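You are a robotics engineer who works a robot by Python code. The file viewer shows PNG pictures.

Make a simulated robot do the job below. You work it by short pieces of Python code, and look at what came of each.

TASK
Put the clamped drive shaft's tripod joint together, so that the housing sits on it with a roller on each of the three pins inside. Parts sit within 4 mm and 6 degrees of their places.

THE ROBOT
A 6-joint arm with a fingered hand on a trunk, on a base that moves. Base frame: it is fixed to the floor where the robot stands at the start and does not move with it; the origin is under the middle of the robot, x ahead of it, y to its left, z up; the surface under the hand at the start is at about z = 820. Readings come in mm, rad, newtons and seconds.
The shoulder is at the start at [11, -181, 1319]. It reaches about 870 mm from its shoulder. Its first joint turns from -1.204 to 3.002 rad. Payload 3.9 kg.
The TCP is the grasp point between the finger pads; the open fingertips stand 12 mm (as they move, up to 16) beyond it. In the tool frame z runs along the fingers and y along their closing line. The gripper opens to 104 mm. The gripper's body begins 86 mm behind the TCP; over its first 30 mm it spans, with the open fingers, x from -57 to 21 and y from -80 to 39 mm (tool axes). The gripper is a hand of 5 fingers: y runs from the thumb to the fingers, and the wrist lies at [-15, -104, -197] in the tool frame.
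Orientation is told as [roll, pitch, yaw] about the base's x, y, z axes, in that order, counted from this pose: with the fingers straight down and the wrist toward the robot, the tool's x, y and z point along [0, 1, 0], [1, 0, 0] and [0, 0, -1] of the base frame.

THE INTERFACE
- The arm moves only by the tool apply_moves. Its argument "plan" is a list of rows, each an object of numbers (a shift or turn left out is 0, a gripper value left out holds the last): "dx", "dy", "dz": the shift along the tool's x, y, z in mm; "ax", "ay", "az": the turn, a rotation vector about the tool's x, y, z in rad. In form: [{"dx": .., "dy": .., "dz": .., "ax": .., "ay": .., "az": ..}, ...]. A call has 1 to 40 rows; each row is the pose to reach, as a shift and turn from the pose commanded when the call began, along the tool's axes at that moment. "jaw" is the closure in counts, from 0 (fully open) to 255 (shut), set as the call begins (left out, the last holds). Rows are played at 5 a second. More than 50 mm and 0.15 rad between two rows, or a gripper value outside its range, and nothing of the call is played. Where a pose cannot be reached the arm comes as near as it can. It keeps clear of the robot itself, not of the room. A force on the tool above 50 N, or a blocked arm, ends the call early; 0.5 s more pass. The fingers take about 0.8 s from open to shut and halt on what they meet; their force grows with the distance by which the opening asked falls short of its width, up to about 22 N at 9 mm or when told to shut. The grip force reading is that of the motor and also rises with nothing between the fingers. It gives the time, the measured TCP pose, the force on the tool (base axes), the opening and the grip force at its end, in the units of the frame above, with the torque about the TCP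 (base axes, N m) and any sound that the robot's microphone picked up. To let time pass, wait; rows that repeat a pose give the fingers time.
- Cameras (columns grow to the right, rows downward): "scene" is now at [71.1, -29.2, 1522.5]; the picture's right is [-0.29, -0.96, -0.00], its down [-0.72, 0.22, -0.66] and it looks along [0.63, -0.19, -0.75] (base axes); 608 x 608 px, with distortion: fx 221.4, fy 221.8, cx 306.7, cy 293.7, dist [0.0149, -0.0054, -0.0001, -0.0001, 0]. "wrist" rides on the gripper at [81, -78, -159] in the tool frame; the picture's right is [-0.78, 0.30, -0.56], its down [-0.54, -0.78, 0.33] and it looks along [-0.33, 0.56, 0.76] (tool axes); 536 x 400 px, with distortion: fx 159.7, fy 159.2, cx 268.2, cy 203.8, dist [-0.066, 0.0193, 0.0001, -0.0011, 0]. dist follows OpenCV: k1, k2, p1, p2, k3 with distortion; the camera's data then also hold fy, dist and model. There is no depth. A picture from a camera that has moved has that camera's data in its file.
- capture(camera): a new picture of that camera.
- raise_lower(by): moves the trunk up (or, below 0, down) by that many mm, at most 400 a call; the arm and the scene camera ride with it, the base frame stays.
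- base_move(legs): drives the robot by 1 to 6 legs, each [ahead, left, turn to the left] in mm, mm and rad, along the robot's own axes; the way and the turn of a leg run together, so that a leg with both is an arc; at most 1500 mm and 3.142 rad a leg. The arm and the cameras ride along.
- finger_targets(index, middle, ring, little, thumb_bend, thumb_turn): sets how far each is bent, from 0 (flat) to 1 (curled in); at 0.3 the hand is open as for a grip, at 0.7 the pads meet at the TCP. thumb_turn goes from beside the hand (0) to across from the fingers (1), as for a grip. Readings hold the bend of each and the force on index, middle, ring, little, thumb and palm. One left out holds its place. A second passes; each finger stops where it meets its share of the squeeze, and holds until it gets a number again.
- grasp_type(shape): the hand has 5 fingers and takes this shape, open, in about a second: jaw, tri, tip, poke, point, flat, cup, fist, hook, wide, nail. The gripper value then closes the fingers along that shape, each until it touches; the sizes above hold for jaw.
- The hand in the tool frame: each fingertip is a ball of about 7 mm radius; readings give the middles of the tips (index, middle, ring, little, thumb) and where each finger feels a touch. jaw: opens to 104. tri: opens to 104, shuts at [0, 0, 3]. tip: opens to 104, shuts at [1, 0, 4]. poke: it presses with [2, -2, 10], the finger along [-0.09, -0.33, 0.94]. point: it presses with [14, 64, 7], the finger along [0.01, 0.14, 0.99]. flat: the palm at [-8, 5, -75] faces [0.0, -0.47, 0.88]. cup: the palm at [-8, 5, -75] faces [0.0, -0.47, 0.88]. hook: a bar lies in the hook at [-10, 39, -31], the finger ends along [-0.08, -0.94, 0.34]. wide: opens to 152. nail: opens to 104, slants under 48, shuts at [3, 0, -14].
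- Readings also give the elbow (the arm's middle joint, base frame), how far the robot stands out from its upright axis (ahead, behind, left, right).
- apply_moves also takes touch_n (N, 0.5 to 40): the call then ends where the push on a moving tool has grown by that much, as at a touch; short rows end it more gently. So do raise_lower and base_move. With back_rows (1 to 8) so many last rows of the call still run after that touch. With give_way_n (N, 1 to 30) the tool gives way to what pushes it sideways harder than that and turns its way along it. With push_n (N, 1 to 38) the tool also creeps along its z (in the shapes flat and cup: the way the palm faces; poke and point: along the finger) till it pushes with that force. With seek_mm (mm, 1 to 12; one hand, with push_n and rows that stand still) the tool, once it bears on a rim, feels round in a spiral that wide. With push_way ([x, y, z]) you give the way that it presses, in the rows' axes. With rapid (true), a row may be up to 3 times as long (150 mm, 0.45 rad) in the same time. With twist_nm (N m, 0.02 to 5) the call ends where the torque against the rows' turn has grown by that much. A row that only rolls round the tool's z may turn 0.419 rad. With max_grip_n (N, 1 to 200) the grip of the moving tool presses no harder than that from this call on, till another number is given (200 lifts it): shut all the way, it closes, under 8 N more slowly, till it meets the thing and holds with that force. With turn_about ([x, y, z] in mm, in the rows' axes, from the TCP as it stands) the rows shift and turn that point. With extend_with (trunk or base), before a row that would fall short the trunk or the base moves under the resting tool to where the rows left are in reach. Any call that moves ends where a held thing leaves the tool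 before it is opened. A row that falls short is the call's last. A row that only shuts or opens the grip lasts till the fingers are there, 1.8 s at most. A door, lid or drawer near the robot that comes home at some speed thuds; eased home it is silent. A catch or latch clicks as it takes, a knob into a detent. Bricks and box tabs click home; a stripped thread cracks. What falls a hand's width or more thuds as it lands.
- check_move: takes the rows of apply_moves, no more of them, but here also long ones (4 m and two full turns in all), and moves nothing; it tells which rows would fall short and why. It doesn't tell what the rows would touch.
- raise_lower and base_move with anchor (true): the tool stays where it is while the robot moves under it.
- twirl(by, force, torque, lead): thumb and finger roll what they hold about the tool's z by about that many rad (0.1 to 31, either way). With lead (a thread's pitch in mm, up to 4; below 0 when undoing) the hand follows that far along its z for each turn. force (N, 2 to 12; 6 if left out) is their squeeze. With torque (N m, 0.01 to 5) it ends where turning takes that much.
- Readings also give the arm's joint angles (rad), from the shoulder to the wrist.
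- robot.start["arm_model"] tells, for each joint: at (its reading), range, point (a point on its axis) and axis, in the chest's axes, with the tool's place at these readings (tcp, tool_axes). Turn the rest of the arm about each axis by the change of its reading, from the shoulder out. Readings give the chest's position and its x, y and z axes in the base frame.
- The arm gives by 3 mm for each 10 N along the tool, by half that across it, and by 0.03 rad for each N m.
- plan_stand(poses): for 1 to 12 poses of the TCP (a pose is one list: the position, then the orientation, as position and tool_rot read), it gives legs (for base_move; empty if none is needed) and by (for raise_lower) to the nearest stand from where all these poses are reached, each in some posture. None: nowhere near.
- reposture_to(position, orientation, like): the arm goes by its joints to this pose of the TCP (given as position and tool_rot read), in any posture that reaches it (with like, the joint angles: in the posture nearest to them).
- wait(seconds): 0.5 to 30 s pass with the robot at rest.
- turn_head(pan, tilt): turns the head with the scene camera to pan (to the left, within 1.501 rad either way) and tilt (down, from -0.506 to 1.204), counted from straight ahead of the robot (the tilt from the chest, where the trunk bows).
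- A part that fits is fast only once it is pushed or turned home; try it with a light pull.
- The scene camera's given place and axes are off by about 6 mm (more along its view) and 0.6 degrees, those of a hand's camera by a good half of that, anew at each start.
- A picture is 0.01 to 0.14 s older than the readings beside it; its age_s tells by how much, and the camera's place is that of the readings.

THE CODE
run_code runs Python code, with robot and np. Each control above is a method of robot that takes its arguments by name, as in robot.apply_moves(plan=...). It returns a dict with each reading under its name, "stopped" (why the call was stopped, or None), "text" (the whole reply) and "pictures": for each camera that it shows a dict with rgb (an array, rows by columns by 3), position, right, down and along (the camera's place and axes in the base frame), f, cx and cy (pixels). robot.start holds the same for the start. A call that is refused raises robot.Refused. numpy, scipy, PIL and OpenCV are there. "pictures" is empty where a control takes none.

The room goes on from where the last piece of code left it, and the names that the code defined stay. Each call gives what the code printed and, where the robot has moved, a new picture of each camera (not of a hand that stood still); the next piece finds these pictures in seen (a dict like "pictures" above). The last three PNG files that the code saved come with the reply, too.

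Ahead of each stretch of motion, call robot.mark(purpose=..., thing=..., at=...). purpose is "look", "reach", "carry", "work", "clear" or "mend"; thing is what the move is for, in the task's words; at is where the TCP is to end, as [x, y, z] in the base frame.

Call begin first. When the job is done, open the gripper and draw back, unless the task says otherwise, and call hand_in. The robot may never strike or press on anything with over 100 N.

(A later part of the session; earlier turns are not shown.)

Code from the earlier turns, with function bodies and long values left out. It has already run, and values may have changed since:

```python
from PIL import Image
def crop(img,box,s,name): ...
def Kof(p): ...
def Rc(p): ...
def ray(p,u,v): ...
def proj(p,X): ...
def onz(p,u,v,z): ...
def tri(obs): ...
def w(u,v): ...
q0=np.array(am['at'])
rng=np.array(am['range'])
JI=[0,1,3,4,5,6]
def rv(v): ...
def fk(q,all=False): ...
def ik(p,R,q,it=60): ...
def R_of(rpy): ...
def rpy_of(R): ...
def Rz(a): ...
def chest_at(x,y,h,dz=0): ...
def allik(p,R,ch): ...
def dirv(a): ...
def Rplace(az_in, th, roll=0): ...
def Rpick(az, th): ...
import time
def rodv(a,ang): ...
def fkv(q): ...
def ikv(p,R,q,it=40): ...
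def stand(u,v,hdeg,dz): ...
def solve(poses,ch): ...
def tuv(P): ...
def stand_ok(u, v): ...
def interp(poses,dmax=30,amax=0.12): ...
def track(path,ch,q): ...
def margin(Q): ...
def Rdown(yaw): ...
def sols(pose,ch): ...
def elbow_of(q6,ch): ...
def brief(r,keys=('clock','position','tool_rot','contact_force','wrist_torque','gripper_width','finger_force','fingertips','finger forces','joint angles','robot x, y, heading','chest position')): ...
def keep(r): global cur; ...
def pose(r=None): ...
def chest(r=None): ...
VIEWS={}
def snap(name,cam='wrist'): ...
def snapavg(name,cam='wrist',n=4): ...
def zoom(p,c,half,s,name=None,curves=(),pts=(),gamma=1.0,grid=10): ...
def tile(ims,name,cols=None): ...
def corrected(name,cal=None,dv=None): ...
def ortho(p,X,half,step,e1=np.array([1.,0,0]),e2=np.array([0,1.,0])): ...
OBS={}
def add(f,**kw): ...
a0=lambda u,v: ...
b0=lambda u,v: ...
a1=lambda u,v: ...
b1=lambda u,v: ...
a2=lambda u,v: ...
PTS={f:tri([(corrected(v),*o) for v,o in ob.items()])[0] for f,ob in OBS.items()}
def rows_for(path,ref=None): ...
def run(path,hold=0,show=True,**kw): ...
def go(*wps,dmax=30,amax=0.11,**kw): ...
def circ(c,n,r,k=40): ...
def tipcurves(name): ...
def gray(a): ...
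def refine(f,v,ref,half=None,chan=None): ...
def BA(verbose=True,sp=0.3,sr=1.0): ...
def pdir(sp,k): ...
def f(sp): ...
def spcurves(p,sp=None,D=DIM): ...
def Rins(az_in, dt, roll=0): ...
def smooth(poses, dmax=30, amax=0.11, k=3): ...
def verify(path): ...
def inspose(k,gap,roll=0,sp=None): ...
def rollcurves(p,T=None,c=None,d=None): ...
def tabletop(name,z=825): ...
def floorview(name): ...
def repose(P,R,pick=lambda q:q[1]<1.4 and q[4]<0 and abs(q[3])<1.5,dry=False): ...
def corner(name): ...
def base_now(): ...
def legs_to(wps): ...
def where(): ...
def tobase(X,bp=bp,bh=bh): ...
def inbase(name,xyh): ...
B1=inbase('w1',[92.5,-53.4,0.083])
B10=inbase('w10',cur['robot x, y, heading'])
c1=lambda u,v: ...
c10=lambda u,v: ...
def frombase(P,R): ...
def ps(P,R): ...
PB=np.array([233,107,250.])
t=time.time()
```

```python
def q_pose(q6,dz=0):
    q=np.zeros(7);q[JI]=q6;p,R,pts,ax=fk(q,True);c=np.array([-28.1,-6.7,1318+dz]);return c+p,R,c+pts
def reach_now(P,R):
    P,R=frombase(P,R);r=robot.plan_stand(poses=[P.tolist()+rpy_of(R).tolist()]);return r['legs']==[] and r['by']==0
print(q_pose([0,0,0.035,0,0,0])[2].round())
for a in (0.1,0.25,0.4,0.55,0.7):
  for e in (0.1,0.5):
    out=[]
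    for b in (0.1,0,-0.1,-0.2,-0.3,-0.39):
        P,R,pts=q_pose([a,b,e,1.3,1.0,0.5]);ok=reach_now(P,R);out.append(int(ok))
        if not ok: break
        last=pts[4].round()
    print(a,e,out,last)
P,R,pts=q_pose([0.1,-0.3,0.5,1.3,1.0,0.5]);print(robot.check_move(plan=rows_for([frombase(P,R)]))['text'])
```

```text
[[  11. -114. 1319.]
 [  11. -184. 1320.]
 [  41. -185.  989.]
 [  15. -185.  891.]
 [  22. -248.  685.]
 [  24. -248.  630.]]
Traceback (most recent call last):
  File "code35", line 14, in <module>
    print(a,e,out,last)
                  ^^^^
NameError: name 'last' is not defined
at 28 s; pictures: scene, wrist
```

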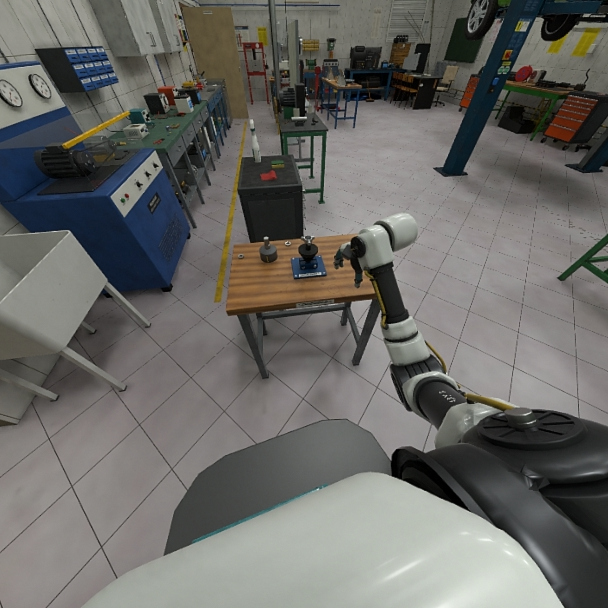

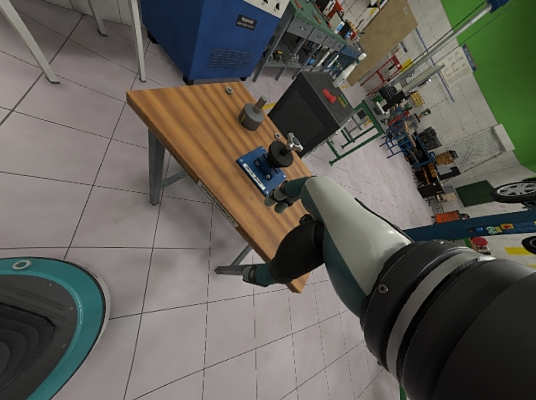

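```python
for a in (0.0,0.15,0.3,0.45,0.6,0.75):
  for e in (0.3,0.8):
    out=[];last=None
    for b in (0.2,0.1,0,-0.1,-0.2,-0.3,-0.37):
        P,R,pts=q_pose([a,b,e,0.0,1.0,0.0]);ok=reach_now(P,R);out.append(int(ok))
        if ok: last=(pts[2].round(),pts[4].round(),P.round())
        elif b<0.1: break
    print(a,e,out,last)
P,R,pts=q_pose([0.1,-0.3,0.5,0,1.0,0]);print(robot.check_move(plan=rows_for([frombase(P,R)]))['text'])
```

```text
0.0 0.3 [0, 0, 0] None
0.0 0.8 [0, 0, 0] None
0.15 0.3 [0, 0, 0] None
0.15 0.8 [0, 0, 0] None
0.3 0.3 [0, 0, 0] None
0.3 0.8 [0, 0, 0] None
0.45 0.3 [0, 0, 0] None
0.45 0.8 [0, 0, 0] None
0.6 0.3 [0, 0, 0] None
0.6 0.8 [0, 0, 0] None
0.75 0.3 [0, 0, 0] None
0.75 0.8 [0, 0, 0] None
would fall short: row 1 (row 1: the arm would meet the robot's body; short by 280.0 mm and 0.663 rad; no clear posture reaches the last pose from here; it does with the base 0.0 mm ahead and 100.0 to the left and the trunk moved by -300.0; with extend_with the robot looks for a place from which the rows are in reach)
fingertips at the last pose, as now bent (base frame): [[280.0, 152.0, 750.0], [278.0, 135.0, 745.0], [197.0, 134.0, 730.0], [189.0, 123.0, 730.0], [227.0, 174.0, 674.0]]
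at 28 s; pictures: scene, wrist
```

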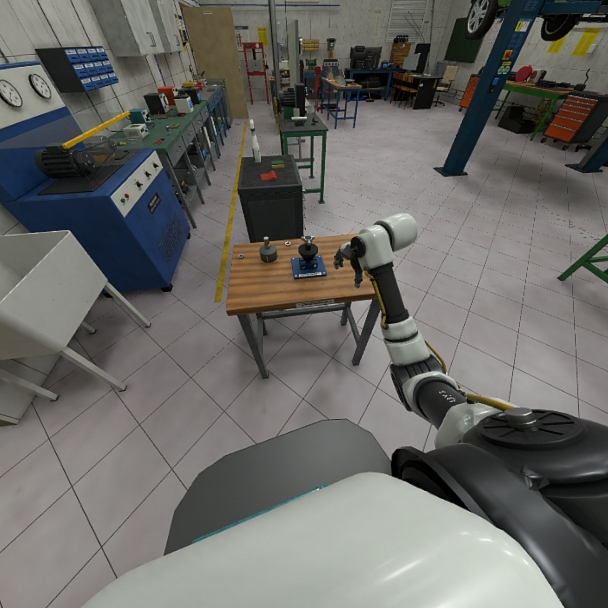

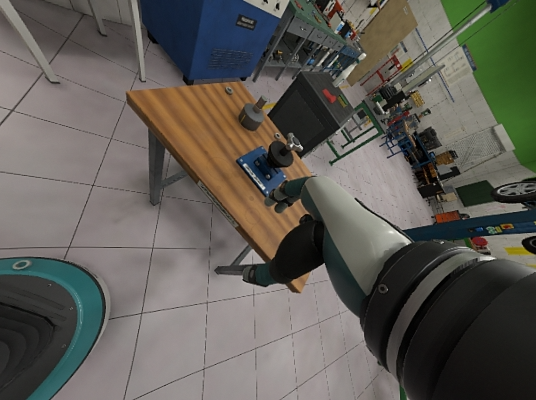

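```python
import re
P,R,pts=q_pose([0.6,0.2,0.8,0,1.0,0]);print(P,ps(P,R))
def qpath(qs,step=0.12):
    out=[];qa=np.array(cur['joint angles'])[JI]
    for qb in qs:
        qb=np.array(qb,float);n=max(1,int(np.ceil(np.abs(qb-qa).max()/step)))
        out+=[qa+(qb-qa)*k/n for k in range(1,n+1)];qa=qb
    return out
def qrows(Q):
    c,Rch=chest();qn=np.array(cur['joint angles']);p0,R0=fk(qn);path=[]
    for q6 in Q:
        q=np.zeros(7);q[JI]=q6;path.append(fk(q))
    return rows_for(path,ref=(p0,R0))
def firstfail(Q):
    t=robot.check_move(plan=qrows(Q))['text'].split('\n')[0]
    m=re.search(r'\(row (\d+): ([^;]*)',t)
    return (None,'ok') if not m else (int(m.group(1))-1,m.group(2))
for a in (0.0,0.15,0.3,0.45,0.6,0.75):
  for e in (0.3,0.8):
    Q=qpath([[a,0.4,e,0.3,-1.0,0.0]],0.15);n0=len(Q);Q+=[np.array([a,b,e,0.3,-1.0,0]) for b in np.arange(0.35,-0.41,-0.05)]
    k,why=firstfail(Q);ql=Q[-1] if k is None else Q[max(k-1,0)]
    print(a,e,None if k is None else k-n0,why,ql.round(2),q_pose(ql)[2][[2,4]].round().tolist())
```

```text
[ 679.939 -338.973 1138.459] ([], -200.0)
0.0 0.3 7 the arm would meet the robot's body [ 0.    0.05  0.3   0.3  -1.    0.  ] [[41.0, -201.0, 989.0], [85.0, -276.0, 689.0]]
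0.0 0.8 7 the arm would meet the robot's body [ 0.    0.05  0.8   0.3  -1.    0.  ] [[41.0, -201.0, 989.0], [225.0, -273.0, 747.0]]
0.15 0.3 7 the arm would meet the robot's body [ 0.15  0.05  0.3   0.3  -1.    0.  ] [[90.0, -201.0, 997.0], [178.0, -276.0, 707.0]]
0.15 0.8 11 the arm would meet the robot's body [ 0.15 -0.15  0.8   0.3  -1.    0.  ] [[90.0, -135.0, 1001.0], [309.0, -158.0, 779.0]]
0.3 0.3 7 the arm would meet the robot's body [ 0.3   0.05  0.3   0.3  -1.    0.  ] [[138.0, -201.0, 1013.0], [268.0, -276.0, 739.0]]
0.3 0.8 11 the arm would meet the robot's body [ 0.3  -0.15  0.8   0.3  -1.    0.  ] [[137.0, -135.0, 1016.0], [387.0, -157.0, 830.0]]
0.45 0.3 12 the arm would meet the robot's body [ 0.45 -0.2   0.3   0.3  -1.    0.  ] [[179.0, -119.0, 1040.0], [353.0, -117.0, 781.0]]
0.45 0.8 12 the arm would meet the robot's body [ 0.45 -0.2   0.8   0.3  -1.    0.  ] [[179.0, -119.0, 1040.0], [455.0, -128.0, 893.0]]
0.6 0.3 13 the arm would meet the robot's body [ 0.6  -0.25  0.3   0.3  -1.    0.  ] [[217.0, -103.0, 1072.0], [428.0, -85.0, 841.0]]
0.6 0.8 13 the arm would meet the robot's body [ 0.6  -0.25  0.8   0.3  -1.    0.  ] [[217.0, -103.0, 1072.0], [512.0, -99.0, 967.0]]
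0.75 0.3 14 the arm would meet the robot's body [ 0.75 -0.3   0.3   0.3  -1.    0.  ] [[249.0, -87.0, 1108.0], [490.0, -54.0, 913.0]]
0.75 0.8 14 the arm would meet the robot's body [ 0.75 -0.3   0.8   0.3  -1.    0.  ] [[249.0, -87.0, 1108.0], [555.0, -70.0, 1049.0]]
at 28 s; pictures: scene, wrist
```

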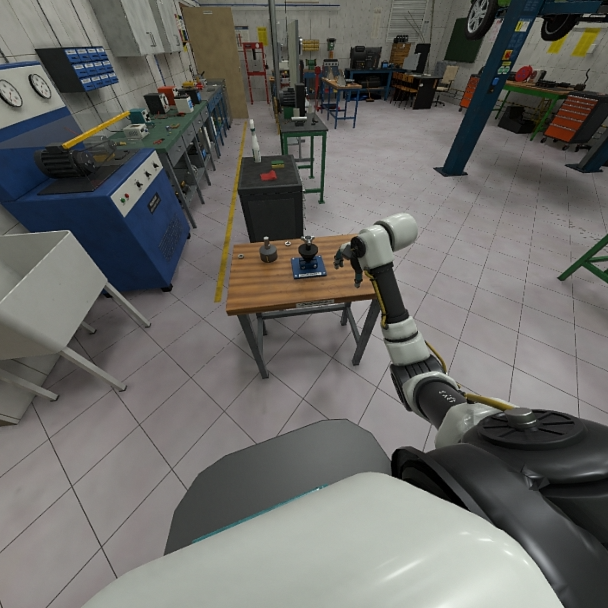

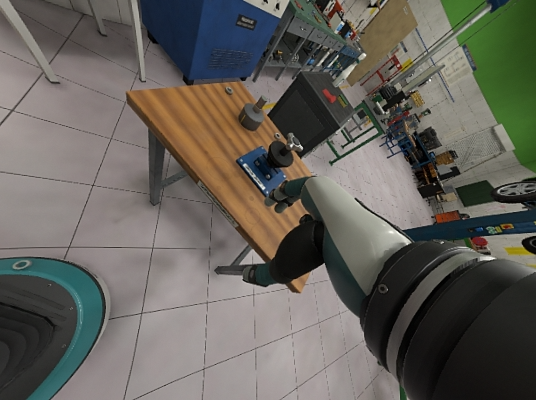

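```python
for a in (-0.2,-0.1,0.0,0.1,0.2,0.3,0.4,0.5):
    e=1.0
    Q=qpath([[a,0.1,e,0.3,-0.6,0.0]],0.15);n0=len(Q);Q+=[np.array([a,b,e,0.3,-0.6,0]) for b in np.arange(0.0,-0.3,-0.015)]
    k,why=firstfail(Q);ql=Q[-1] if k is None else Q[max(k-1,0)]
    print(a,why,ql.round(3))
sds=np.array([[a,-0.1,0,0.8,c,d,e] for a in (0.1,) for c,d,e in ((0,-1,1.9),(0,-1,0),(0,1,1.5),(-2,-1,-1),(2,-1,0),(-2,1,2),(2,1,-2),(0,1,-2),(0,1,0),(1,1,-1),(-2,1,0.5),(2.5,1,1),(1,-1,-1))])
best=[]
for dz in (-420,-390,-360,-330):
  ch=chest_at(0,0,0,dz);poses=[];tags=[]
  for yaw in range(0,200,15):
    for ty in (-0.9,-0.7,-0.5,-0.3,0,0.3,0.5,0.7,0.9):
        poses.append((np.array([233,107,252.]),Rdown(yaw)@rv([0,ty,0])));tags.append((dz,yaw,ty))
  q,mg=solve(poses,ch)
  for i,t_ in enumerate(tags):
      for j in range(len(sds)):
          if mg[i,j]>0.02: best.append((q[i,j,1],t_,q[i,j][JI].round(2)))
best.sort(key=lambda b:-b[0]);seen_=set()
for b in best:
    if b[1] in seen_: continue
    seen_.add(b[1])
    if len(seen_)<45: print(b[1],b[2])
```

```text
-0.2 the arm would meet the robot's body [-0.2  0.1  1.   0.3 -0.6  0. ]
-0.1 the arm would meet the robot's body [-0.1  0.1  1.   0.3 -0.6  0. ]
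0.0 the arm would meet the robot's body [ 0.   0.   1.   0.3 -0.6  0. ]
0.1 the arm would meet the robot's body [ 0.1   -0.075  1.     0.3   -0.6    0.   ]
0.2 the arm would meet the robot's body [ 0.2   -0.165  1.     0.3   -0.6    0.   ]
0.3 the arm would meet the robot's body [ 0.3   -0.165  1.     0.3   -0.6    0.   ]
0.4 the arm would meet the robot's body [ 0.4   -0.195  1.     0.3   -0.6    0.   ]
0.5 the arm would meet the robot's body [ 0.5   -0.225  1.     0.3   -0.6    0.   ]
(-420, 45, 0.9) [ 0.06 -0.14  0.63 -2.03  1.09  1.93]
(-390, 165, -0.9) [ 0.21 -0.14  0.42 -2.34  1.32 -0.49]
(-390, 150, -0.9) [ 0.01 -0.14  0.67 -2.19  1.22 -0.38]
(-420, 165, -0.9) [ 0.08 -0.15  0.74 -2.38  1.46 -0.36]
(-420, 150, -0.9) [-0.08 -0.15  0.9  -2.24  1.31 -0.26]
(-390, 30, 0.9) [ 0.   -0.15  0.54 -1.75  0.88  1.78]
(-420, 30, 0.9) [-0.11 -0.15  0.8  -1.88  0.93  1.97]
(-390, 60, 0.7) [ 0.2  -0.16  0.44 -2.23  1.04  1.74]
(-390, 45, 0.7) [ 0.01 -0.16  0.68 -2.12  0.93  1.85]
(-420, 180, -0.9) [ 0.28 -0.16  0.46 -2.54  1.53 -0.5 ]
(-360, 135, -0.9) [-0.02 -0.16  0.52 -1.93  0.98 -0.51]
(-360, 150, -0.7) [ 0.11 -0.17  0.52 -2.35  1.12 -0.22]
(-420, 60, 0.7) [ 0.08 -0.17  0.75 -2.33  1.17  1.9 ]
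(-420, 45, 0.7) [-0.07 -0.17  0.91 -2.22  1.02  2.  ]
(-390, 135, -0.9) [-0.14 -0.17  0.8  -2.04  1.05 -0.34]
(-390, 150, -0.7) [-0.01 -0.18  0.81 -2.42  1.25 -0.09]
(-420, 135, -0.9) [-0.22 -0.18  1.01 -2.11  1.12 -0.21]
(-390, 165, -0.7) [ 0.15 -0.18  0.63 -2.55  1.36 -0.21]
(-360, 135, -0.7) [-0.04 -0.18  0.69 -2.21  0.98 -0.13]
(-420, 75, 0.7) [ 0.27 -0.18  0.48 -2.44  1.25  1.76]
(-360, 60, 0.5) [ 0.13 -0.19  0.5  -2.28  0.86  1.64]
(-390, 30, 0.7) [-0.13 -0.19  0.82 -1.98  0.76  1.89]
(-360, 30, 0.7) [-0.02 -0.19  0.55 -1.8   0.69  1.67]
(-420, 30, 0.7) [-0.21 -0.19  1.03 -2.11  0.83  2.06]
(-420, 150, -0.7) [-0.08 -0.19  1.01 -2.46  1.35 -0.  ]
(-390, 135, -0.7) [-0.14 -0.19  0.92 -2.3   1.08 -0.  ]
(-390, 60, 0.5) [ 0.01 -0.19  0.8  -2.4   0.99  1.8 ]
(-360, 30, 0.9) [ 0.11 -0.2   0.66  1.19 -0.9  -1.06]
(-360, 45, 0.5) [-0.02 -0.2   0.68 -2.18  0.73  1.74]
(-420, 165, -0.7) [ 0.06 -0.2   0.88 -2.58  1.49 -0.13]
(-330, 135, -0.5) [ 0.13 -0.2   0.41 -2.34  0.88  0.03]
(-390, 15, 0.9) [-0.15 -0.2   0.68 -1.54  0.72  1.72]
(-390, 75, 0.5) [ 0.17 -0.2   0.61 -2.49  1.1   1.66]
(-420, 15, 0.9) [-0.24 -0.2   0.91 -1.7   0.74  1.92]
(-390, 45, 0.5) [-0.12 -0.2   0.92 -2.31  0.83  1.9 ]
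(-360, 150, -0.5) [ 0.13 -0.21  0.6  -2.58  1.16  0.07]
(-420, 60, 0.5) [-0.06 -0.21  1.01 -2.47  1.1   1.9 ]
(-420, 135, -0.7) [-0.2  -0.21  1.11 -2.36  1.17  0.09]
(-360, 135, -0.5) [-0.01 -0.21  0.75 -2.47  1.04  0.19]
(-360, 15, 0.9) [-0.08 -0.21  0.88  1.3  -0.74 -1.  ]
(-420, 180, -0.7) [ 0.21 -0.22  0.68 -2.73  1.58 -0.27]
(-420, 75, 0.5) [ 0.07 -0.22  0.86 -2.56  1.24  1.76]
(-330, 120, -0.7) [-0.03 -0.22  0.47 -1.87  0.72 -0.34]
(-330, 60, 0.3) [ 0.09 -0.22  0.46 -2.25  0.63  1.44]
at 28 s; pictures: scene, wrist
```

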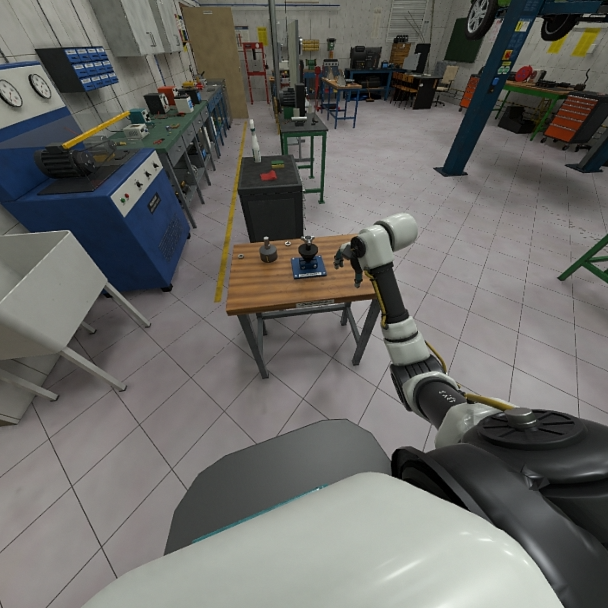

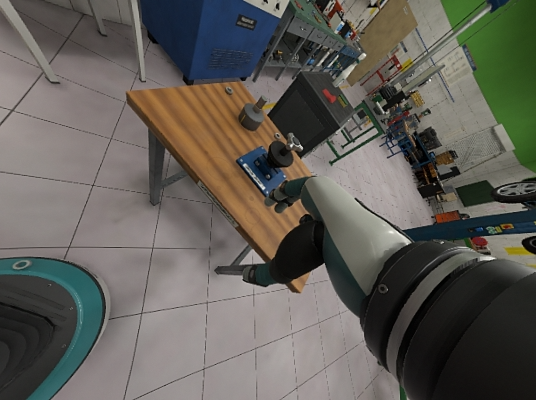

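```python
sds=np.array([[0.3,0.4,0,1.5,c,d,e] for c,d,e in ((0,-1,0),(2,-1,0),(1,-1,-1),(-1,-1,1),(1.5,1,0),(-1,1,2.5),(-2.3,1,2.5),(-2.3,1,-2.5),(0,0.5,1))])
def marg2(q):
    q=np.atleast_2d(q);mg=np.minimum(q-rng[:,0],rng[:,1]-q);mg[:,3]=np.minimum(q[:,3]-0.35,rng[3,1]-q[:,3]+0.1)
    lim=np.interp(q[:,0],[-1.2,-0.2,0,0.1,0.2,0.5,0.75],[0.4,0.25,0.0,-0.075,-0.165,-0.22,-0.3]);mg[:,1]=q[:,1]-lim+0.1
    mg[:,5]=np.minimum(mg[:,5],np.abs(q[:,5])+0.0)
    return mg[:,JI].min(1)
def best_sol(poses,ch):
    q,mg=solve(poses,ch);m=marg2(q.reshape(-1,7)).reshape(mg.shape);m=np.where(mg>-0.9,m,-1)
    return q,m
RD=np.array([0,0,1.]);RC=np.array([0,0,0.])
PL=np.r_[PTS['rL'][:2],828];PF=np.r_[PTS['rF'][:2],828]
out=[]
for u,v in [(-300,300),(-300,380),(-300,450),(-270,520),(-220,570)]:
  for h in (-40,-30,-20,-10,0,10):
    for dz in (0,-100,-180):
      ch=stand(u,v,h,dz);yaws=(-60,-30,0,30,60)
      poses=[inspose(0,-11),inspose(0,50)]+[(PL,Rdown(h+y)) for y in yaws]
      q,m=best_sol(poses,ch);mi=np.minimum(m[0],m[1]);j=mi.argmax();i2,j2=np.unravel_index(m[2:].argmax(),m[2:].shape)
      out.append((min(mi[j],m[2+i2,j2]),(u,v,h,dz),q[0,j][JI].round(2),h+yaws[i2],q[2+i2,j2][JI].round(2)))
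out.sort(key=lambda o:-o[0])
for o in out[:14]: print(round(o[0],2),*o[1:])
```

```text
0.51 (-220, 570, -20, 0) [-0.4   0.83  1.31 -1.56 -0.67 -2.1 ] 40 [ 0.62  0.22  0.98  0.78 -1.37 -1.22]
0.47 (-300, 450, -10, 0) [-0.4   0.8   1.86  2.2   1.01  0.22] 20 [ 0.6   0.12  1.    0.49 -1.08 -0.68]
0.42 (-220, 570, -30, 0) [-0.16  0.73  1.65  2.11  0.5   0.22] 30 [ 0.73  0.02  0.82  0.6  -1.26 -1.16]
0.41 (-270, 520, -20, 0) [-0.27  0.78  1.73  2.16  0.74  0.23] 10 [ 0.63  0.24  0.76 -2.45  0.94  2.24]
0.4 (-270, 520, -10, 0) [-0.51  0.83  1.4  -1.33 -0.85 -2.26] 20 [ 0.48  0.27  1.17  0.64 -1.15 -0.7 ]
0.4 (-300, 380, 0, 0) [-0.56  0.81  2.01  2.19  1.29  0.25] 30 [ 0.51  0.2   1.15  0.57 -1.14 -0.68]
0.36 (-300, 450, -20, -100) [-0.2   0.87  2.04  2.5   0.97 -0.14] 40 [ 0.9  -0.02  0.84  0.55 -1.4  -1.04]
0.36 (-300, 300, 10, 0) [-0.63  0.7   2.13  2.11  1.49  0.18] 40 [ 0.45  0.27  1.21  0.64 -1.15 -0.68]
0.36 (-220, 570, -30, -100) [-0.21  0.81  1.56 -1.21 -0.48 -2.65] 30 [ 0.74  0.21  0.89 -2.38  1.39  1.93]
0.35 (-300, 380, -10, 0) [-0.35  0.59  1.96  2.11  1.    0.03] 20 [ 0.65  0.18  0.74 -2.51  0.92  2.28]
0.34 (-270, 520, -20, -100) [-0.37  1.18  1.98  2.52  1.01  0.23] 40 [ 0.79  0.12  1.04  0.66 -1.52 -1.05]
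0.31 (-300, 450, -20, 0) [-0.18  0.58  1.79  2.15  0.73 -0.01] 10 [ 0.73 -0.08  0.79  0.28 -0.95 -0.58]
0.27 (-300, 450, 0, 0) [-0.67  1.03  1.9   2.29  1.31  0.49] 30 [ 0.47  0.35  1.16  0.73 -1.14 -0.74]
0.27 (-270, 520, -30, -100) [-0.05  0.8   1.88  2.59  0.68 -0.26] 30 [ 0.88 -0.09  0.87  0.48 -1.39 -0.99]
at 28 s; pictures: none, as the robot has not moved
```

```python
robot.mark(purpose='reach',thing='roller',at=PL.round().tolist())
L=legs_to([(-305,450,-10)]);print(L)
r=keep(robot.base_move(legs=L));brief(r);where()
r=keep(robot.grasp_type(shape='nail'));brief(r)
snapavg('w11');snapavg('s11','scene')
tgt=(PL+[0,0,45],Rdown(20))
p,R=pose()
path=smooth([(p,R),(PL+[0,0,130],Rdown(20)),tgt],dmax=30);Q=verify(path)
Image.fromarray(VIEWS['w11']['rgb']).resize((1608,1200),Image.BICUBIC).save('c.png')
```

```text
[[375.83294342667347, 253.48659432373404, -0.000532925199432821]]
stopped: None | clock: 31.1 | position: [683.8, 71.5, 1050.1] | tool_rot: [0.003, 0.003, -0.004] | contact_force: [0.2, -0.8, -0.4] | wrist_torque: [-0.01, 0.02, -0.02] | gripper_width: 80.7 | finger_force: 0.1 | fingertips: [[8.6, 47.1, 4.3], [-8.5, 46.9, 3.7], [-25.0, -7.3, -55.6], [-35.9, -7.8, -62.2], [1.1, -47.0, 3.2]] | finger forces: [0.0, 0.0, 0.0, 0.0, 0.1, 0.0] | joint angles: [0.429, 0.368, 0.0, 1.983, 0.469, -1.728, 0.023] | robot x, y, heading: [239.6, 455.9, -0.176] | chest position: [211.4, 456.5, 1317.9]
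base u,v [-304.  453.] heading -10.1
stopped: None | clock: 32.0 | position: [683.2, 70.2, 1050.3] | tool_rot: [0.001, 0.003, -0.007] | contact_force: [1.3, 0.1, -0.7] | wrist_torque: [0.02, -0.01, 0.03] | gripper_width: 90.8 | finger_force: 0.2 | fingertips: [[0.2, 57.7, 1.9], [-8.7, -2.7, -41.9], [-25.0, -7.3, -55.6], [-35.9, -7.8, -62.2], [-0.4, -59.2, 1.1]] | finger forces: [0.1, 0.0, 0.1, 0.0, 0.0, 0.0] | joint angles: [0.428, 0.368, 0.0, 1.983, 0.469, -1.728, 0.023] | robot x, y, heading: [239.6, 455.9, -0.176] | chest position: [209.6, 455.8, 1317.8]
model ok True 10 10 margins [1.59 0.53 0.82 2.39 0.31 2.38] min|q5| 1.21 max step 0.13 end [ 0.62  0.13  0.    1.12  0.47 -1.21 -0.62]
every row is in reach
fingertips at the last pose, as now bent (base frame): [[852.0, 132.0, 871.0], [796.0, 102.0, 919.0], [799.0, 86.0, 928.0], [802.0, 76.0, 935.0], [742.0, 92.0, 871.0]]
at 37 s; pictures: scene, wrist, c.png
```

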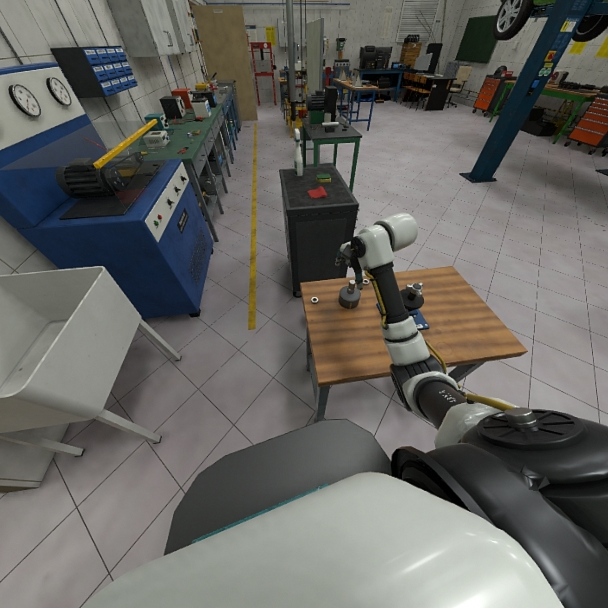

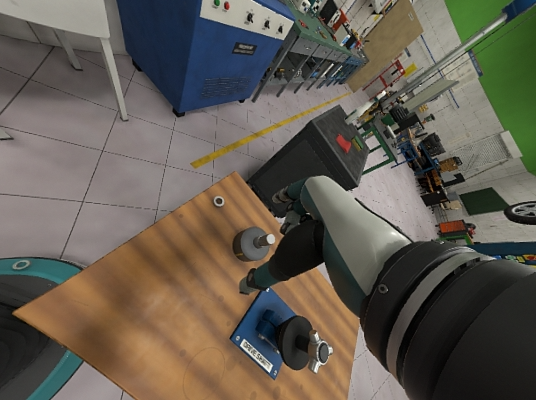

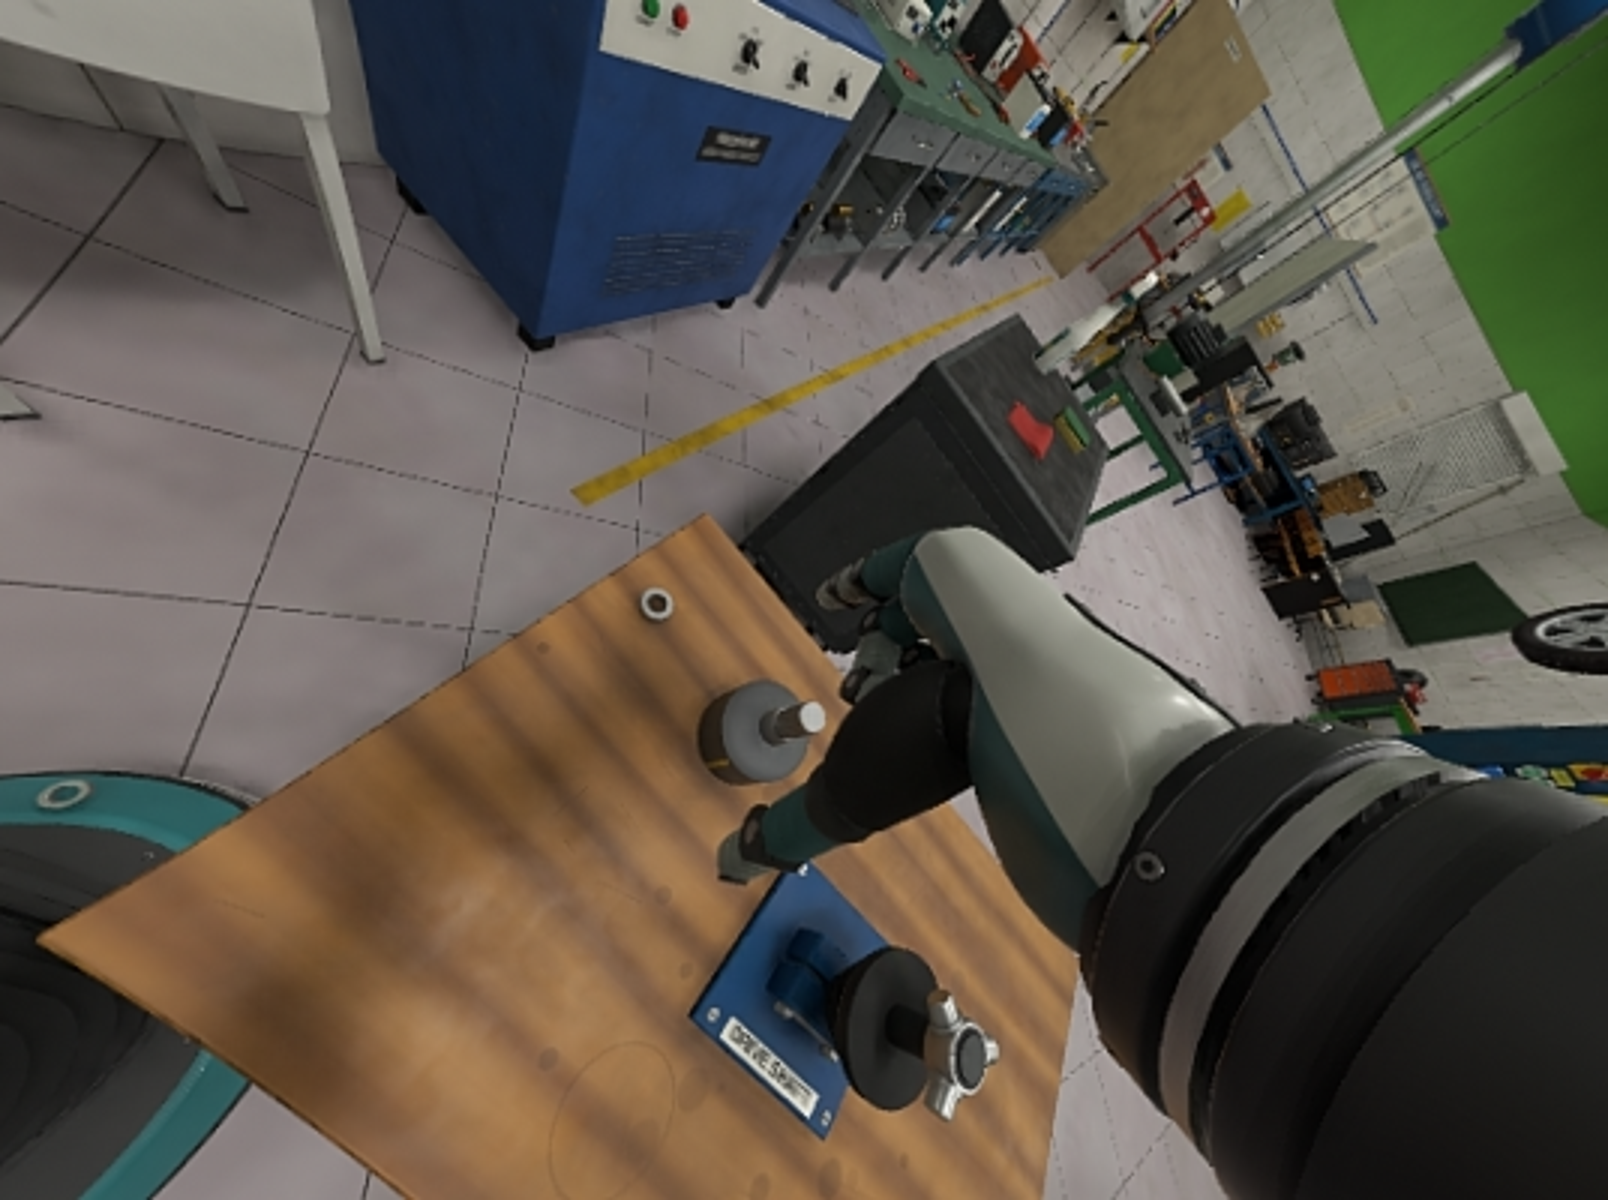

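```python
def inimg(v,X,m=8):
    p=corrected(v);c=(X-p['position'])@p['along']
    uv=proj(p,X)[0];h,w_=p['rgb'].shape[:2];return c>0 and m<uv[0]<w_-m and m<uv[1]<h-m
def auto(v,fs,ref='w3',thr=0.75,big=1.5):
    for f in fs:
        if not inimg(v,PTS[f]): continue
        rf=ref if ref in OBS[f] else [k for k in OBS[f] if k[0]=='w'][-1]
        uv,sc=refine(f,v,rf)
        print(v,f,None if uv is None else (uv-proj(corrected(v),PTS[f])[0]).round(2),round(float(sc),2))
        if sc>thr: add(f,**{v:uv})
auto('w7b',['bnr','st1','st2','rF']);auto('w8',['bnl','bnr','bfr','st1','st2','rF']);auto('w9',['bnl','bnr','bfr','st1','st2','rF','rL','top','stem'])
tile([Image.fromarray(ortho(corrected(v),PTS[f],20,0.25)) for v in ('w9','w10','w11','s11') for f in ('bnl','bnr','rL','rF','top','stem')],'a.png',6)
```

```text
w7b bnr [-0.04 -0.1 ] 0.7
w7b st1 [-0.17 -0.14] 0.93
w7b st2 [ 0.04 -0.06] 0.99
w7b rF [ 0.24 -1.17] 0.79
w8 bnl [-0.51 -0.13] 0.81
w8 bnr [-0.21  0.15] 0.78
w8 bfr [0.19 0.03] 0.84
w8 st1 [-0.36  0.32] 0.96
w8 st2 [-0.15  0.32] 0.99
w8 rF [-0.22 -0.29] 0.84
w9 bnl [-0.63 -1.15] 0.82
w9 bnr [-0.5  -0.48] 0.82
w9 bfr [ 0.   -0.67] 0.84
w9 st1 [-0.4  -0.95] 0.96
w9 st2 [-0.58 -0.81] 0.93
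w9 rF [ 0.36 -1.04] 0.82
w9 rL [ 0.35 -1.34] 0.94
w9 top [ 1.2 -1.7] 0.87
w9 stem [ 0.55 -1.67] 0.88
at 37 s; pictures: a.png
```

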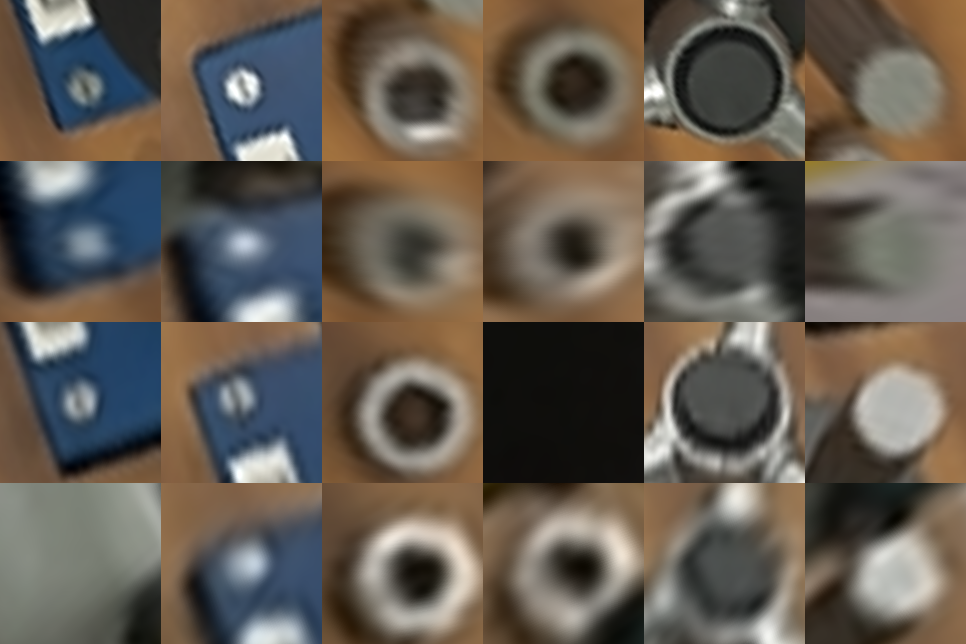

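```python
def manual(v,f,px,py,half=20,step=0.25):
    add(f,**{v:proj(corrected(v),PTS[f]+np.array([px*step-half,py*step-half,0]))[0]})
for f,(x,y) in dict(bnl=(79,80),bnr=(76,76),rL=(92,93),top=(81.5,74),stem=(94,87)).items(): manual('w11',f,x,y)
for f,(x,y) in dict(top=(84,81),stem=(95,90),rF=(92,83)).items(): manual('w9',f,x,y)
BA(sp=0.8,sr=2.0)
PL=np.r_[PTS['rL'][:2],828]
path=smooth([pose(),(PL+[0,0,130],Rdown(20)),(PL+[0,0,35],Rdown(20))],dmax=30)
r=run(path,hold=1,jaw=140);print(r['text'])
snapavg('w12')
zoom(corrected('w12'),(262,235),45,12,'a.png',curves=tipcurves('w12')+[(proj(corrected('w12'),circ(PTS['rL'],[0,0,1],14)),'red')],gamma=0.7)
```

```text
cal {'w': array([-0.245, -1.006,  1.362,  0.965,  9.341, -8.165]), 's': array([ 7.83 ,  0.443,  7.574,  3.297, -2.214,  8.411])} sd [0.6 0.5 1.  1.6 2.  1.8 2.2 2.4 2.  3.2 2.9 2.6] cost 45.0
bnl [546.1 -61.5 832.4] [0.8 0.7 0.9] {'w0': 0.13, 's0': 0.18, 'w1': 0.31, 's1': 0.06, 'w2': 0.24, 'w3': 0.16, 'w4': 0.11, 'w8': 0.14, 'w9': 0.22, 'w11': 0.1}
bnr [ 504.  -182.8  832.1] [0.7 0.6 0.9] {'w0': 0.16, 's0': 0.11, 'w1': 0.44, 's1': 0.06, 'w2': 0.14, 'w3': 0.14, 'w4': 0.17, 'w5': 0.09, 'w8': 0.05, 'w9': 0.15, 'w11': 0.07}
bfr [ 615.4 -221.2  832. ] [0.8 0.6 0.9] {'w0': 0.18, 's0': 0.12, 'w1': 0.11, 's1': 0.11, 'w2': 0.16, 'w3': 0.2, 'w4': 0.1, 'w5': 0.13, 'w8': 0.22, 'w9': 0.05}
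rR [ 486.3 -365.1  829. ] [0.8 0.7 1.1] {'w0': 0.24, 's1': 0.15, 'w2': 0.06, 'w3': 0.05}
rF [ 787.6 -131.1  829. ] [1.1 0.8 1.1] {'s0': 0.14, 'w1': 0.23, 's1': 0.1, 'w2': 0.13, 'w3': 0.05, 'w4': 0.19, 'w5': 0.23, 'w7b': 0.19, 'w8': 0.19, 'w9': 0.31}
rL [801.7 114.  828.9] [1.3 1.1 1.1] {'w0': 0.15, 's0': 0.11, 'w1': 0.13, 's1': 0.08, 'w9': 0.03, 'w11': 0.11}
st1 [ 458.3 -148.4  819.3] [0.7 0.7 1. ] {'w0': 0.1, 's0': 0.12, 'w1': 0.16, 's1': 0.16, 'w2': 0.16, 'w3': 0.12, 'w4': 0.06, 'w5': 0.04, 'w7b': 0.06, 'w8': 0.09, 'w9': 0.2}
st2 [ 468.  -210.1  819.4] [0.7 0.6 1. ] {'w0': 0.26, 's0': 0.07, 'w1': 0.29, 's1': 0.08, 'w2': 0.15, 'w3': 0.16, 'w4': 0.05, 'w5': 0.14, 'w7b': 0.06, 'w8': 0.05, 'w9': 0.21}
top [ 580.9 -141.7  985.8] [0.7 0.7 0.9] {'w0': 0.14, 's0': 0.19, 'w1': 0.21, 's1': 0.37, 'w9': 0.22, 'w11': 0.08}
stem [738.2  -7.8 930.4] [1.  0.9 1. ] {'w0': 0.03, 's0': 0.11, 'w1': 0.09, 's1': 0.3, 'w9': 0.16, 'w11': 0.11}
stopped: None | clock: 41.8 | position: [799.6, 113.9, 862.7] | tool_rot: [0.0, -0.001, 0.347] | contact_force: [0.5, 0.1, 0.3] | wrist_torque: [-0.01, -0.03, 0.0] | gripper_width: 47.0 | finger_force: 0.1 | fingertips: [[1.6, 30.0, -13.4], [-8.6, -3.2, -46.4], [-25.0, -7.3, -55.6], [-35.9, -7.8, -62.2], [1.3, -31.1, -13.4]] | finger forces: [0.0, 0.1, 0.0, 0.1, 0.1, 0.1] | joint angles: [0.621, 0.117, 0.0, 1.1, 0.463, -1.18, -0.627] | robot x, y, heading: [239.6, 455.9, -0.176] | chest position: [211.8, 456.3, 1318.1]
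clock: 41.8
position: [799.6, 113.9, 862.7]
tool_rot: [0.0, -0.001, 0.347]
contact_force: [0.5, 0.1, 0.3]
wrist_torque: [-0.01, -0.03, 0.0]
gripper_width: 47.0
finger_force: 0.1
shape: nail
bend: [0.6, 0.93, 0.95, 0.96, 0.39, 1.0]
finger forces: [0.0, 0.1, 0.0, 0.1, 0.1, 0.1]
fingertips: [[1.6, 30.0, -13.4], [-8.6, -3.2, -46.4], [-25.0, -7.3, -55.6], [-35.9, -7.8, -62.2], [1.3, -31.1, -13.4]]
joint angles: [0.621, 0.117, 0.0, 1.1, 0.463, -1.18, -0.627]
elbow: [419.5, 196.7, 1069.4]
joints allow a turn about the tool's z of: [1.92, -0.524]
trunk travel left (down, up): [-421.0, 36.0]
robot x, y, heading: [239.6, 455.9, -0.176]
stands out: [676.0, 302.0, 284.0, 347.0]
chest position: [211.8, 456.3, 1318.1]
chest axes: [[0.9837, -0.1799, -0.0058], [0.1799, 0.9837, 0.0023], [0.0053, -0.0033, 1.0]]
head pan, tilt: [-0.298, 0.845]
at 42 s; pictures: scene, wrist, a.png
```

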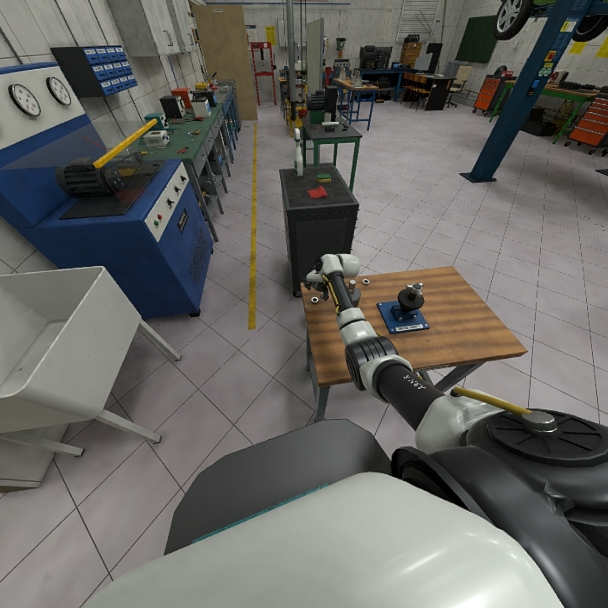

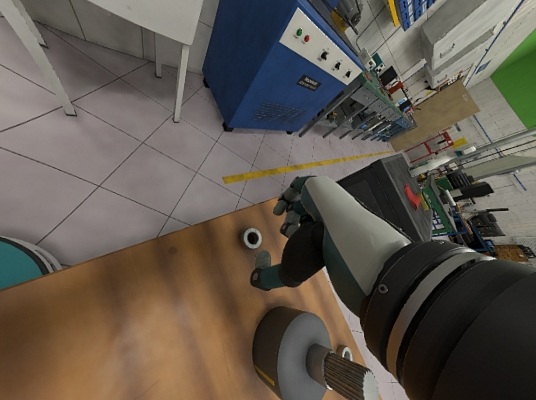

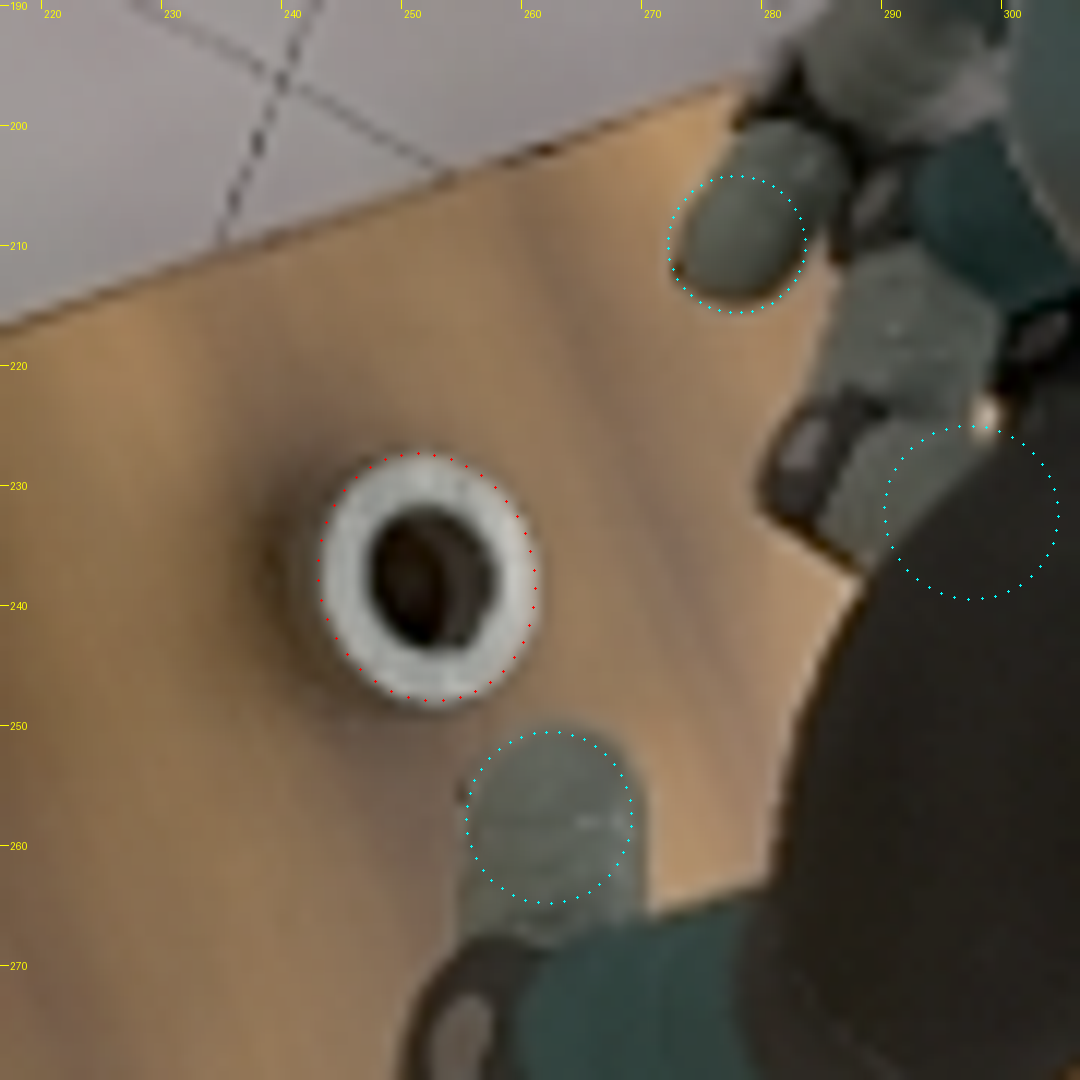

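```python
Rg=Rdown(20);PG=np.r_[PTS['rL'][:2],0]-Rg@np.array([2.2,0,0])
p,R=pose()
path=smooth([(p,R),(PG+[0,0,821],Rg)],dmax=16,k=2)
r=run(path,jaw=152)
p,R=pose()
r=run([(p+[0,0,-k*1.5],R) for k in range(1,9)],touch_n=2.5);print(r['text'])
snapavg('w13')
zoom(corrected('w13'),(272,232),40,13,'a.png',curves=tipcurves('w13')+[(proj(corrected('w13'),circ(PTS['rL'],[0,0,1],14)),'red')],gamma=0.7)
```

```text
stopped: None | clock: 42.9 | position: [805.5, 113.1, 819.5] | tool_rot: [0.002, -0.001, 0.347] | contact_force: [-0.2, 0.3, -0.4] | wrist_torque: [-0.02, 0.02, -0.01] | gripper_width: 41.3 | finger_force: 0.1 | fingertips: [[2.1, 28.3, -13.7], [-8.6, -3.2, -46.4], [-24.8, -7.3, -56.3], [-35.9, -7.8, -62.2], [1.9, -27.4, -14.6]] | finger forces: [0.0, 0.1, 0.1, 0.0, 0.0, 0.1] | joint angles: [0.667, 0.11, 0.0, 0.894, 0.492, -1.037, -0.71] | robot x, y, heading: [239.6, 455.9, -0.176] | chest position: [212.0, 456.3, 1318.1]
stopped: stopped in row 7: the force on the tool changed by as much as was asked; the commanded pose now lies on the row's line, as far along as the tool got | clock: 44.9 | position: [805.3, 113.1, 813.6] | tool_rot: [0.004, -0.002, 0.355] | contact_force: [-1.1, 0.2, -0.3] | wrist_torque: [0.01, -0.04, 0.02] | gripper_width: 42.3 | finger_force: 0.0 | fingertips: [[1.3, 28.6, -14.3], [-8.6, -3.2, -46.4], [-24.8, -7.3, -56.3], [-35.9, -7.8, -62.2], [2.1, -28.7, -15.4]] | finger forces: [0.5, 0.0, 0.0, 0.1, 0.1, 0.1] | joint angles: [0.677, 0.112, 0.0, 0.853, 0.504, -1.014, -0.737] | robot x, y, heading: [239.6, 455.9, -0.176] | chest position: [211.8, 456.3, 1318.1]
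clock: 44.9
position: [805.3, 113.1, 813.6]
tool_rot: [0.004, -0.002, 0.355]
contact_force: [-1.1, 0.2, -0.3]
wrist_torque: [0.01, -0.04, 0.02]
gripper_width: 42.3
finger_force: 0.0
shape: nail
bend: [0.64, 0.93, 0.95, 0.96, 0.42, 1.0]
finger forces: [0.5, 0.0, 0.0, 0.1, 0.1, 0.1]
fingertips: [[1.3, 28.6, -14.3], [-8.6, -3.2, -46.4], [-24.8, -7.3, -56.3], [-35.9, -7.8, -62.2], [2.1, -28.7, -15.4]]
touch: [[5.3, 24.4, -6.5], -, -, -, -]
joint angles: [0.677, 0.112, 0.0, 0.853, 0.504, -1.014, -0.737]
elbow: [434.2, 199.2, 1082.4]
joints allow a turn about the tool's z of: [1.745, -0.349]
trunk travel left (down, up): [-421.0, 36.0]
robot x, y, heading: [239.6, 455.9, -0.176]
stands out: [679.0, 302.0, 284.0, 352.0]
chest position: [211.8, 456.3, 1318.1]
chest axes: [[0.9837, -0.1799, -0.0059], [0.1799, 0.9837, 0.0023], [0.0054, -0.0033, 1.0]]
head pan, tilt: [-0.298, 0.845]
stopped in row 7: the force on the tool changed by as much as was asked; the commanded pose now lies on the row's line, as far along as the tool got
at 45 s; pictures: scene, wrist, a.png
```

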